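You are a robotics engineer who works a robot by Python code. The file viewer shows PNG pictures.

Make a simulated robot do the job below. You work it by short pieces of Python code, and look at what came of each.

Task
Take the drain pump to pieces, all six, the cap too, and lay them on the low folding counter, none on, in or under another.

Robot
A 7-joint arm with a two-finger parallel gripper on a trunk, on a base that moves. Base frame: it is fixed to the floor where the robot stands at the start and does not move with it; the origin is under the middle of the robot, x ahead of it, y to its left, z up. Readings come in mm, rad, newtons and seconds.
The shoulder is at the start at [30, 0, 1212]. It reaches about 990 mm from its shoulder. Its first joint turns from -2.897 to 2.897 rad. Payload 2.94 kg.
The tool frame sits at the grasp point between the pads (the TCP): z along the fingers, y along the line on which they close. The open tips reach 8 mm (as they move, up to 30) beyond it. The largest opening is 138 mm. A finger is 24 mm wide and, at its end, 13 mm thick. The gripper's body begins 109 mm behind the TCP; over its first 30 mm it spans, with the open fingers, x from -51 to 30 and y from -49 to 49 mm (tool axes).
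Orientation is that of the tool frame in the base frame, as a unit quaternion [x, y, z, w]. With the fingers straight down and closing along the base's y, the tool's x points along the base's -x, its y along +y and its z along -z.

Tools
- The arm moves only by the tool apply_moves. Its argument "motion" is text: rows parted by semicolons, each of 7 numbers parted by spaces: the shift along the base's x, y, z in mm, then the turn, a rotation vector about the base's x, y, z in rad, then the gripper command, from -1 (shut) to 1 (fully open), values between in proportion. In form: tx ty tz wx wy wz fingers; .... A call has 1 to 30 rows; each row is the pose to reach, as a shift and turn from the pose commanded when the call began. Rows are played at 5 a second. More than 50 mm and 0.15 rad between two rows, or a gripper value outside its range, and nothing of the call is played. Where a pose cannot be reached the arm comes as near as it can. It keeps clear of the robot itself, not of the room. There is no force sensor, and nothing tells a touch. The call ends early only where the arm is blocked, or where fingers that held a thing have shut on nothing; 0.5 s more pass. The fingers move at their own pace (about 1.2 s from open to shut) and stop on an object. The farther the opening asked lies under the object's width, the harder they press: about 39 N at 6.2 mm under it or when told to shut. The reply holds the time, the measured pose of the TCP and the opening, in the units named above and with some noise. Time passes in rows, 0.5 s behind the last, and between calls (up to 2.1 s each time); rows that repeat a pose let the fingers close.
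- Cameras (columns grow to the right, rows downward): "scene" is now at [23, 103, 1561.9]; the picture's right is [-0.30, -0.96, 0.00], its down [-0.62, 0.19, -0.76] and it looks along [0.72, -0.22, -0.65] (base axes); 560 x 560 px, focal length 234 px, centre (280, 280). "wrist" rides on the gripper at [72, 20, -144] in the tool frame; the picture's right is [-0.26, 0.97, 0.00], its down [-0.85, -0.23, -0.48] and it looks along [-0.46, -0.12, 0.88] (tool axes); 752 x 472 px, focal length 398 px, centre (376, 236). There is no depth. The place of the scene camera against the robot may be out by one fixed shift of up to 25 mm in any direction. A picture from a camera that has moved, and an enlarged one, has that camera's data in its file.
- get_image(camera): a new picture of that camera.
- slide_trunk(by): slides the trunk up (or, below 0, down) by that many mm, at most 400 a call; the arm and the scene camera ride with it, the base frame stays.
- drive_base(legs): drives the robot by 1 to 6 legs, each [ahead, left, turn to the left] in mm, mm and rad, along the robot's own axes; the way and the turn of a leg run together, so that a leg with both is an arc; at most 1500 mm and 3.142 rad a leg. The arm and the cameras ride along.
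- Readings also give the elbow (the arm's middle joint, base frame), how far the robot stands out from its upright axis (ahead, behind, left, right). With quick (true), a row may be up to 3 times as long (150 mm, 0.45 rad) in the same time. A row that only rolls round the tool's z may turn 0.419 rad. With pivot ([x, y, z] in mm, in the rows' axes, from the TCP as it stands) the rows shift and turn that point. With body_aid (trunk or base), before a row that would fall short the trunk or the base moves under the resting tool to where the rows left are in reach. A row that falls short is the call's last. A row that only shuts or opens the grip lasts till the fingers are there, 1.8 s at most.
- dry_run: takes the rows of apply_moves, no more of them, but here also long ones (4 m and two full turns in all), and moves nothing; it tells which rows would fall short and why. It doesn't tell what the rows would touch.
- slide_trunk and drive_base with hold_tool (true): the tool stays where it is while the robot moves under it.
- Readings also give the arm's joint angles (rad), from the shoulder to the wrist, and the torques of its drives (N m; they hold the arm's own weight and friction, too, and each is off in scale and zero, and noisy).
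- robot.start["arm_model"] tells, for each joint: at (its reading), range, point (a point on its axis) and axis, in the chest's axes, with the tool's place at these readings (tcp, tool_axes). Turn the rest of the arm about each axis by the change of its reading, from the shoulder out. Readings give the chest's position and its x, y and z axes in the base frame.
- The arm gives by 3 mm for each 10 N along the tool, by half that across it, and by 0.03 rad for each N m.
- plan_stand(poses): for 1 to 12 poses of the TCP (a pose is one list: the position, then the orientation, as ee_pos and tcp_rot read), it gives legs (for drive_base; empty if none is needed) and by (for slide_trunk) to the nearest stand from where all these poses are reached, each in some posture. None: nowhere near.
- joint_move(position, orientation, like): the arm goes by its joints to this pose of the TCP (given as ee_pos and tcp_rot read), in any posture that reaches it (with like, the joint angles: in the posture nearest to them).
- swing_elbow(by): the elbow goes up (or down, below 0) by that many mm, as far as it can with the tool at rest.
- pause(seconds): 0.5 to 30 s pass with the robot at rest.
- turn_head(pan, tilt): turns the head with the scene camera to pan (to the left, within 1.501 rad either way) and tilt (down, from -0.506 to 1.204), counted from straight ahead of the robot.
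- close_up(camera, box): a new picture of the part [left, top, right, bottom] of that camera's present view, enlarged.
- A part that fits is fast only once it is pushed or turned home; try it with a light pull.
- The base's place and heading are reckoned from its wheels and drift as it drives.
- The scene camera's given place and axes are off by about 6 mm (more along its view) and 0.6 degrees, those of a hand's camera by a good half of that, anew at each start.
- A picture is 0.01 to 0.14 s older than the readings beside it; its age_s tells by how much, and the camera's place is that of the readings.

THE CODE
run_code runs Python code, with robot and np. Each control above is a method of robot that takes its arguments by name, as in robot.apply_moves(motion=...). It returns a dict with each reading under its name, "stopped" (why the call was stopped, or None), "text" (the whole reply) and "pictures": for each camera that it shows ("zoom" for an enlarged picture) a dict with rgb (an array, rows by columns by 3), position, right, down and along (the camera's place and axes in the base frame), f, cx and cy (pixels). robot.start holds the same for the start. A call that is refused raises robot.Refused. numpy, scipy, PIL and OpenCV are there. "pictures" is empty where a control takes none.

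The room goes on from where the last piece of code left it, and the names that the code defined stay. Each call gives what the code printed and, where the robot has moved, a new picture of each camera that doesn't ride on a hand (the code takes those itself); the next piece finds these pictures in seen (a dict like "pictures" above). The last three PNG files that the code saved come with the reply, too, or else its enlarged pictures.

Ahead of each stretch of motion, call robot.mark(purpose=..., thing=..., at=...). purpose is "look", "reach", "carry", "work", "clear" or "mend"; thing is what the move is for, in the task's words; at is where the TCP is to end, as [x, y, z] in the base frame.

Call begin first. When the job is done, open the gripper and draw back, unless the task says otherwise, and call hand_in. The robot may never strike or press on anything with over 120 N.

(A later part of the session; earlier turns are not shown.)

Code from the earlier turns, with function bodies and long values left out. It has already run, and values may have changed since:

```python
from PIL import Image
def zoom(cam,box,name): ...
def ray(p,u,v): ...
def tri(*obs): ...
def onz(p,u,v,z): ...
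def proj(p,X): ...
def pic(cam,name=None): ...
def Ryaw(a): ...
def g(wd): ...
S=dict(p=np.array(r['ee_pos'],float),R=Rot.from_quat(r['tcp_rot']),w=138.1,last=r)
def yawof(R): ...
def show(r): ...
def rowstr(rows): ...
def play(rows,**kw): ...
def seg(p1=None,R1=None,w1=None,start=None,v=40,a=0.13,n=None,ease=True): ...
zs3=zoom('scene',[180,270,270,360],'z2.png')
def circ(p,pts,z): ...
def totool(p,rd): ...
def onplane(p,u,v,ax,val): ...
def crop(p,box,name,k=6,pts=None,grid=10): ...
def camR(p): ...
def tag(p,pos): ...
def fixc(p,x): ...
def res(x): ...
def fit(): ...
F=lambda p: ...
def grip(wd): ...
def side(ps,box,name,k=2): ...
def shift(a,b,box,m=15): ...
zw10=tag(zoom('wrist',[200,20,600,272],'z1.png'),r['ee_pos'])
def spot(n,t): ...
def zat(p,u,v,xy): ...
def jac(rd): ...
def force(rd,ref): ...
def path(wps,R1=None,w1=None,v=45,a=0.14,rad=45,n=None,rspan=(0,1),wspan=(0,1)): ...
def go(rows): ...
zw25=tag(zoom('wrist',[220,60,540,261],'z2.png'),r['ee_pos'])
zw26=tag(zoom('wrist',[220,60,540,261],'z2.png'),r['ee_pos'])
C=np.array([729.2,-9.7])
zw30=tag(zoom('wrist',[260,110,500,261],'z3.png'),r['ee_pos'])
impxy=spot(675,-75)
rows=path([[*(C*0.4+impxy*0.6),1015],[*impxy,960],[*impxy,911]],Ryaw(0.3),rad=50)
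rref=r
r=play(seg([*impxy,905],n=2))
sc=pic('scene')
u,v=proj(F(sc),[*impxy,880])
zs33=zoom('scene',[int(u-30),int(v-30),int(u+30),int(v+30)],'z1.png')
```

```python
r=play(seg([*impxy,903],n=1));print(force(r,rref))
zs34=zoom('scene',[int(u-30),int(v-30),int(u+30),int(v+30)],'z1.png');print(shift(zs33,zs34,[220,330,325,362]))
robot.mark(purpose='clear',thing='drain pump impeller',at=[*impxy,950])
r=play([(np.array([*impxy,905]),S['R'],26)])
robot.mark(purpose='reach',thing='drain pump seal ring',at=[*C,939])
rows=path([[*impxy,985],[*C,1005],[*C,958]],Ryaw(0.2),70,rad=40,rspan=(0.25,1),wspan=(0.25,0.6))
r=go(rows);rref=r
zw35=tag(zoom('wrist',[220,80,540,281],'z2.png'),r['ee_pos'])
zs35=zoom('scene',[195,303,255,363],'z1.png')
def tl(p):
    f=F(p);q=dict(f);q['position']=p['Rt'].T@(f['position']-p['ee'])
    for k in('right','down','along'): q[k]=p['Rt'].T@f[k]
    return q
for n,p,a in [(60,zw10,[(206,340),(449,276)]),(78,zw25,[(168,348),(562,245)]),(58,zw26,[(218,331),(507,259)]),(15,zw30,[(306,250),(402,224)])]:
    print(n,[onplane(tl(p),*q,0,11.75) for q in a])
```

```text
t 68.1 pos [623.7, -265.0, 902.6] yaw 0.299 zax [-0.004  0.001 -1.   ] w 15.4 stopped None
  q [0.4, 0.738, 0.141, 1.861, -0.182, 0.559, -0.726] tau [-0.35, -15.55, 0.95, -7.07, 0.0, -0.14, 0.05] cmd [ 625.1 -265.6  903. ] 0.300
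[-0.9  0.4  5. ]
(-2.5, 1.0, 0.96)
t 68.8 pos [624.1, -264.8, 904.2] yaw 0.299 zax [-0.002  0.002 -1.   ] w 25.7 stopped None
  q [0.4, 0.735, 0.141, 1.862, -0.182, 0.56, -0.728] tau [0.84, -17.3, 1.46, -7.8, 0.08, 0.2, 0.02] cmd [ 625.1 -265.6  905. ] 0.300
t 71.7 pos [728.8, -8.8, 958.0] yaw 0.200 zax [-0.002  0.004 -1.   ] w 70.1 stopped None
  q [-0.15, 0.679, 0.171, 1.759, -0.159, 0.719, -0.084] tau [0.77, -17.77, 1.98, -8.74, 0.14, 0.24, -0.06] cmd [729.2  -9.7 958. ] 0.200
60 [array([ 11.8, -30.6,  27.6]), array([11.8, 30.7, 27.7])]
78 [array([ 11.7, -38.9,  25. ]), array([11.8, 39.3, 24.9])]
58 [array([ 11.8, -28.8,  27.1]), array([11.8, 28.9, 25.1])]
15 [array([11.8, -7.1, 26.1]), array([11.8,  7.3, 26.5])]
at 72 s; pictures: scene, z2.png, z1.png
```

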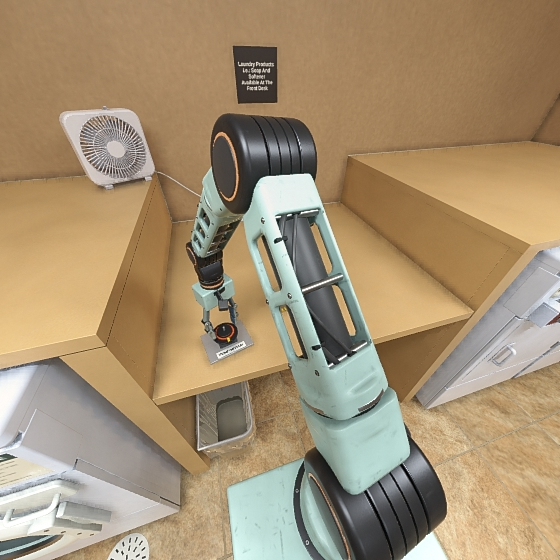

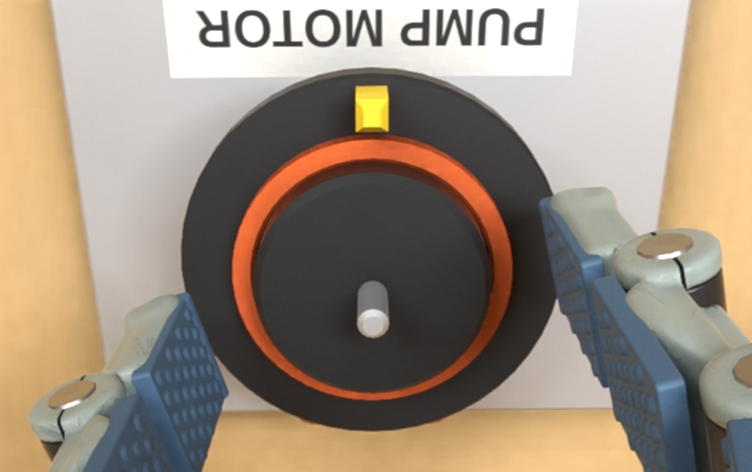

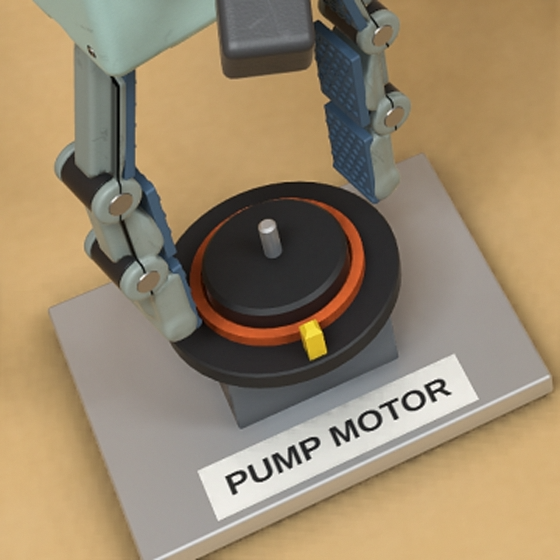

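```python
f=F(zw35)
for z in (909,912):print('flange',circ(f,[(181,255),(365,73),(370,431),(240,380),(500,380),(510,132)],z))
for z in (915,918):print('ring',circ(f,[(232,275),(513,275),(372,139),(372,400),(275,176)],z))
C=np.array([728.9,-9.7])
r=play(seg([*C,938.6],n=2));print(force(r,rref))
r=grip(55);print(force(r,rref))
zw36=tag(zoom('wrist',[220,90,540,291],'z3.png'),r['ee_pos'])
ringxy=spot(680,25)
robot.mark(purpose='carry',thing='drain pump seal ring',at=[*ringxy,889])
r=play(seg([*C,947],n=2));print(force(r,rref))
zw37=tag(zoom('wrist',[220,90,540,291],'z2.png'),r['ee_pos'])
zs37=zoom('scene',[195,303,255,363],'z1.png')
```

```text
flange (array([730.9,  -9.6]), np.float64(83.4), 0.26)
flange (array([729.6,  -9.5]), np.float64(82.1), 0.26)
ring (array([730.7,  -9.2]), np.float64(60.3), 0.01)
ring (array([729.5,  -9.1]), np.float64(59.3), 0.01)
t 72.5 pos [728.3, -9.3, 938.7] yaw 0.200 zax [-0.002  0.002 -1.   ] w 70.1 stopped None
  q [-0.155, 0.716, 0.162, 1.763, -0.166, 0.681, -0.08] tau [-0.13, -17.95, 0.99, -8.15, -0.08, 0.23, -0.01] cmd [728.9  -9.7 938.6] 0.200
[ 1.   0.2 -0.5]
t 73.2 pos [727.3, -8.7, 938.9] yaw 0.202 zax [ 0.  0. -1.] w 59.4 stopped None
  q [-0.159, 0.712, 0.161, 1.765, -0.168, 0.679, -0.077] tau [-0.02, -16.99, 1.54, -7.53, 0.04, 0.03, -0.02] cmd [728.9  -9.7 938.6] 0.200
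[ 1.  -0.3  1.4]
t 74.1 pos [728.1, -8.8, 946.5] yaw 0.202 zax [-0.002 -0.    -1.   ] w 59.4 stopped None
  q [-0.155, 0.698, 0.164, 1.765, -0.164, 0.695, -0.08] tau [0.58, -17.97, 1.38, -8.36, 0.05, 0.18, -0.04] cmd [728.9  -9.7 947. ] 0.200
[ 0.6  0.4 -0.5]
at 74 s; pictures: scene, z3.png, z2.png, z1.png
```

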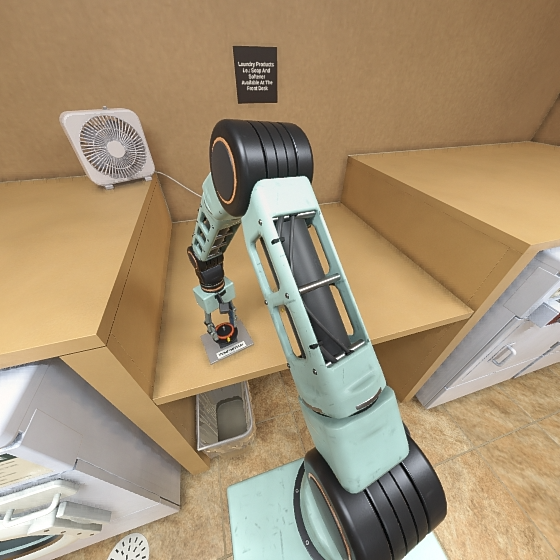

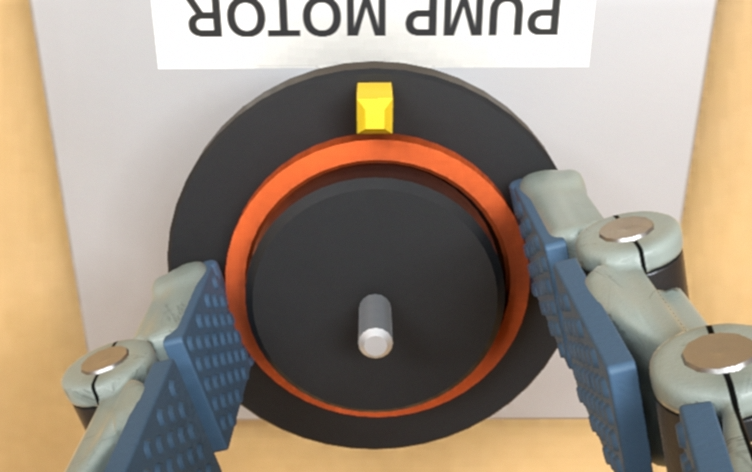

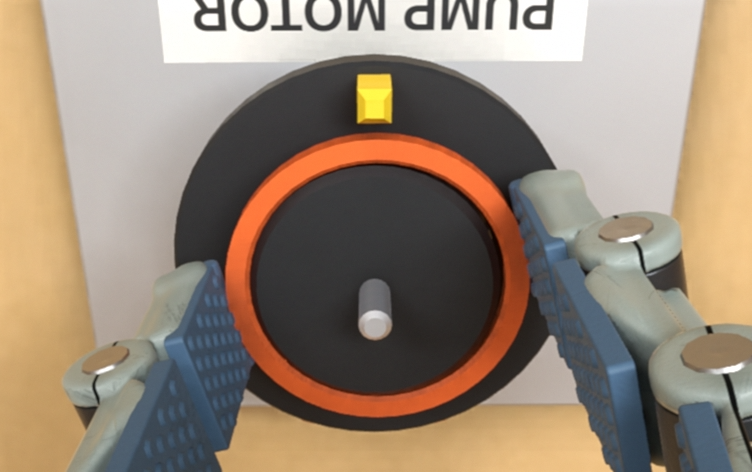

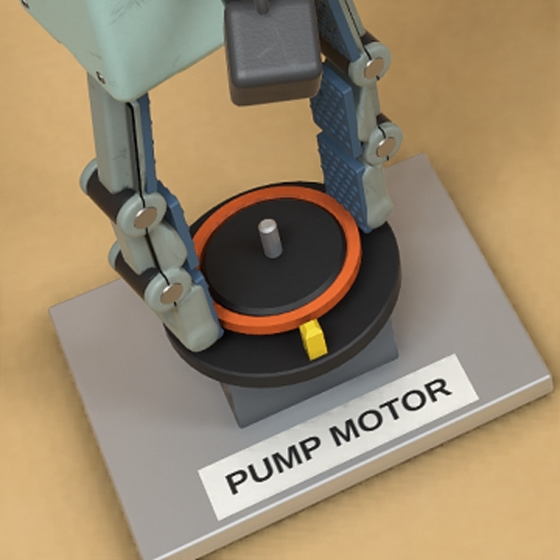

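```python
rows=seg([*C,963],n=1,ease=False)
sv=dict(S);S['p']=rows[-1][0]
rows+=path([[*C,995],[*(C*0.15+ringxy*0.85),985],[*ringxy,940],[*ringxy,894]],Ryaw(0.1),rad=45)
S.update(sv)
r=go(rows);rref=r
r=play(seg([*ringxy,887.5],n=2));print(force(r,rref))
sc=pic('scene');u,v=proj(F(sc),[*ringxy,880])
zs38=zoom('scene',[int(u-40),int(v-40),int(u+40),int(v+40)],'z1.png')
zw38=tag(zoom('wrist',[220,90,540,291],'z2.png'),r['ee_pos'])
```

```text
t 76.5 pos [658.0, -169.4, 893.1] yaw 0.102 zax [ 0.    -0.004 -1.   ] w 59.4 stopped None
  q [0.171, 0.74, 0.122, 1.911, -0.176, 0.501, -0.314] tau [0.1, -17.52, 0.65, -6.9, -0.05, 0.1, 0.07] cmd [ 658.6 -171.2  894. ] 0.100
t 77.1 pos [658.1, -169.8, 887.1] yaw 0.104 zax [ 0.    -0.002 -1.   ] w 59.4 stopped None
  q [0.171, 0.754, 0.12, 1.904, -0.178, 0.494, -0.314] tau [0.61, -16.79, 1.19, -6.27, 0.09, 0.25, -0.15] cmd [ 658.6 -171.2  887.5] 0.100
[ 0.6 -0.4  1. ]
at 77 s; pictures: scene, z1.png, z2.png
```

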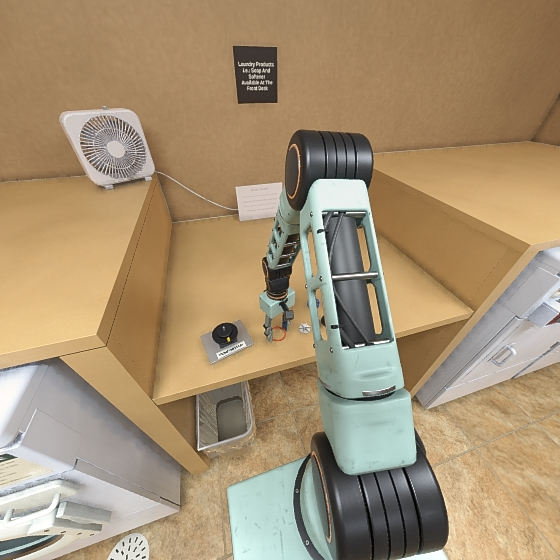

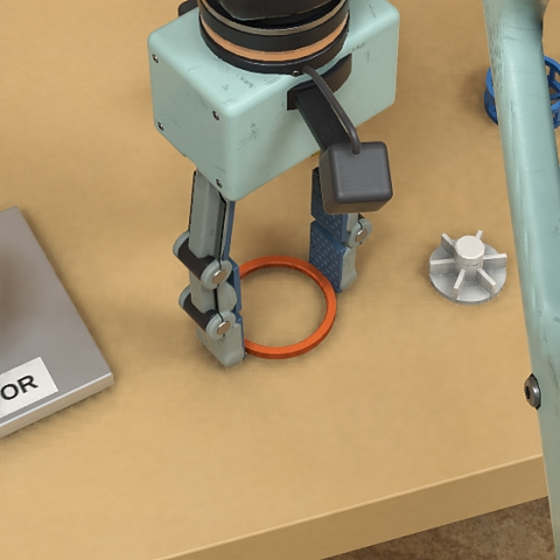

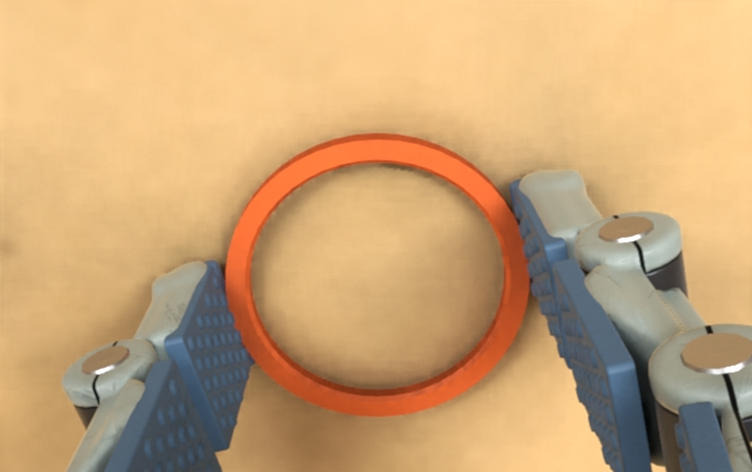

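```python
end=[625,-190,1090]
robot.mark(purpose='clear',thing='drain pump seal ring',at=end)
r=grip(72)
r=go(path([[*ringxy,990],end],None,138.1,rad=50,wspan=(0.6,1)))
w39=tag(pic('wrist','z1.png'),r['ee_pos'])
zs39=zoom('scene',[195,250,345,400],'z2.png')
zp39=zoom('scene',[198,310,258,370],'z3.png')
print(shift(zs3,zoom('scene',[180,270,270,360],'/tmp/t.png'),[225,440,415,545],m=10))
```

```text
t 77.9 pos [657.7, -171.3, 887.0] yaw 0.102 zax [ 0.  0. -1.] w 72.4 stopped None
  q [0.171, 0.754, 0.12, 1.906, -0.178, 0.49, -0.316] tau [0.0, -17.71, 1.41, -7.16, 0.05, 0.15, 0.02] cmd [ 658.6 -171.2  887.5] 0.100
t 79.8 pos [623.5, -190.4, 1088.1] yaw 0.102 zax [ 0.002  0.002 -1.   ] w 138.1 stopped None
  q [0.304, 0.307, 0.188, 1.916, -0.068, 0.923, -0.473] tau [-0.07, -13.74, 0.95, -10.18, -0.04, 0.25, 0.08] cmd [ 625. -190. 1090.] 0.100
(0.25, 0.0, 0.99)
at 80 s; pictures: scene, z2.png, z3.png, t.png
```

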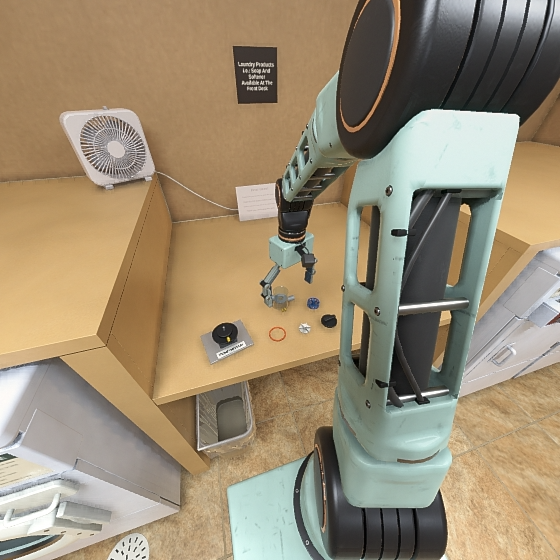

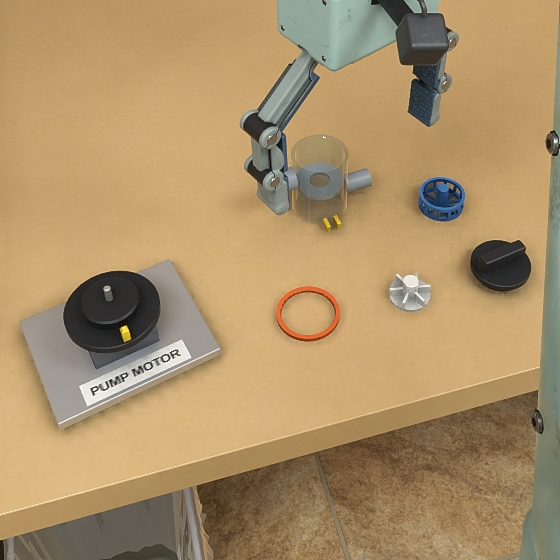

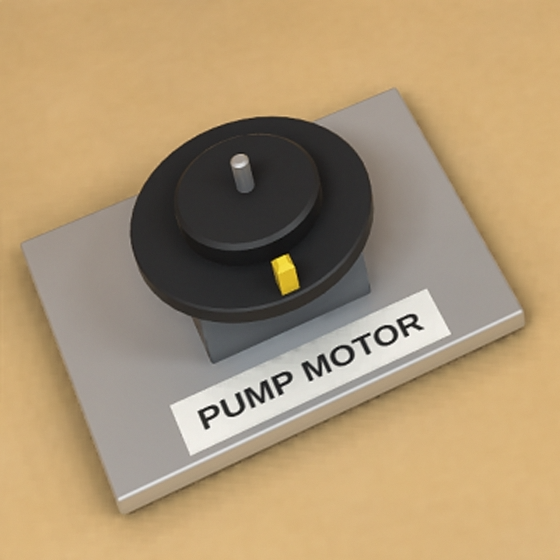

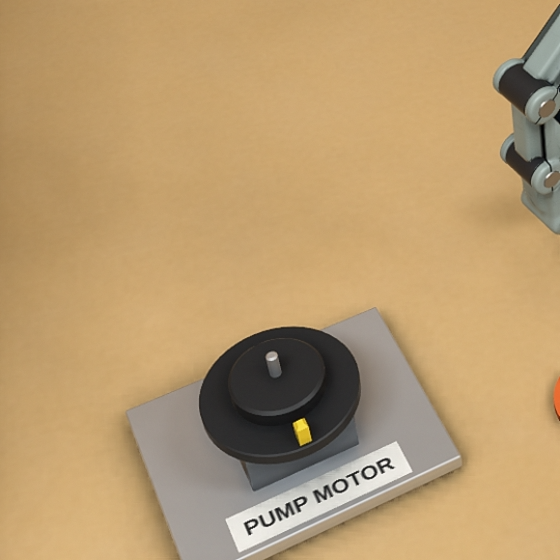

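```python
Image.fromarray(w39['rgb']).save('z1.png')
u,v=proj(F(w39),[772,-258,900]);print(u,v)
z=zoom('wrist',[int(u-100),int(v-63),int(u+100),int(v+63)],'z2.png')
u,v=proj(F(w39),[*C,900]);print(u,v)
z=zoom('wrist',[int(u-140),int(v-88),int(u+140),int(v+88)],'z3.png')
```

```text
335.89286586621597 284.8792417778592
592.077001475112 209.32201276642184
at 80 s; pictures: z1.png, z2.png, z3.png
```

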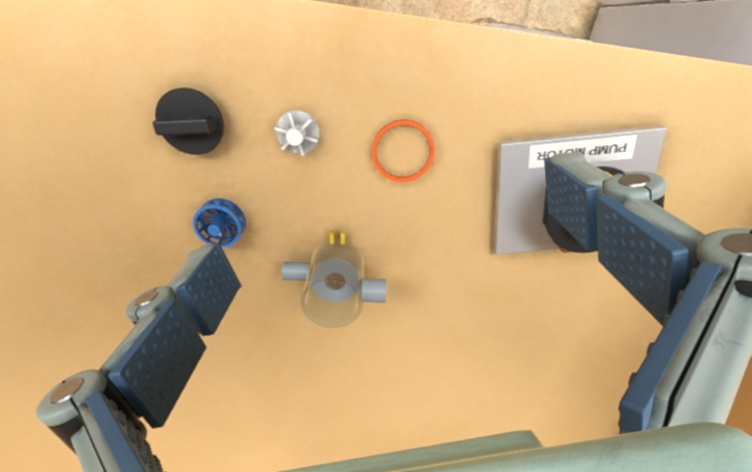

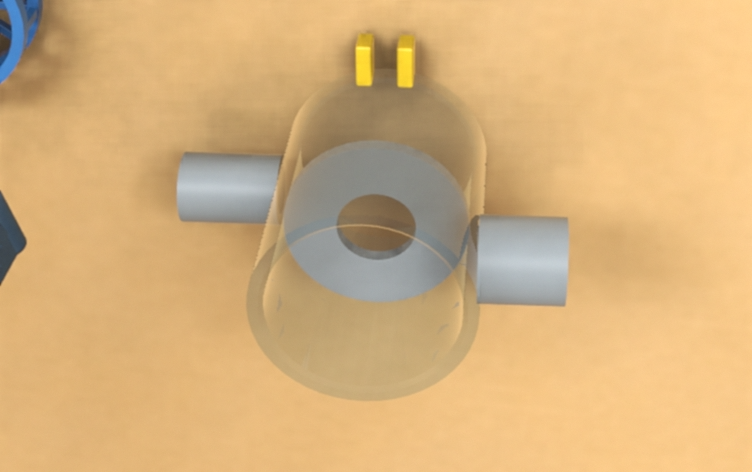

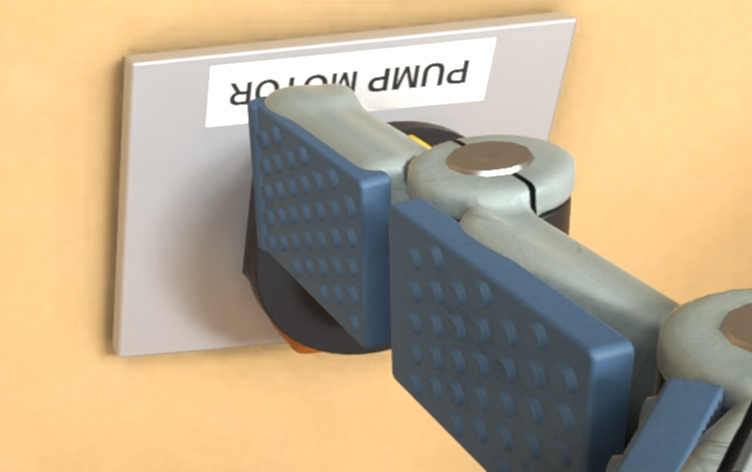

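Request:
hand_in()

```text
Handed in.
```

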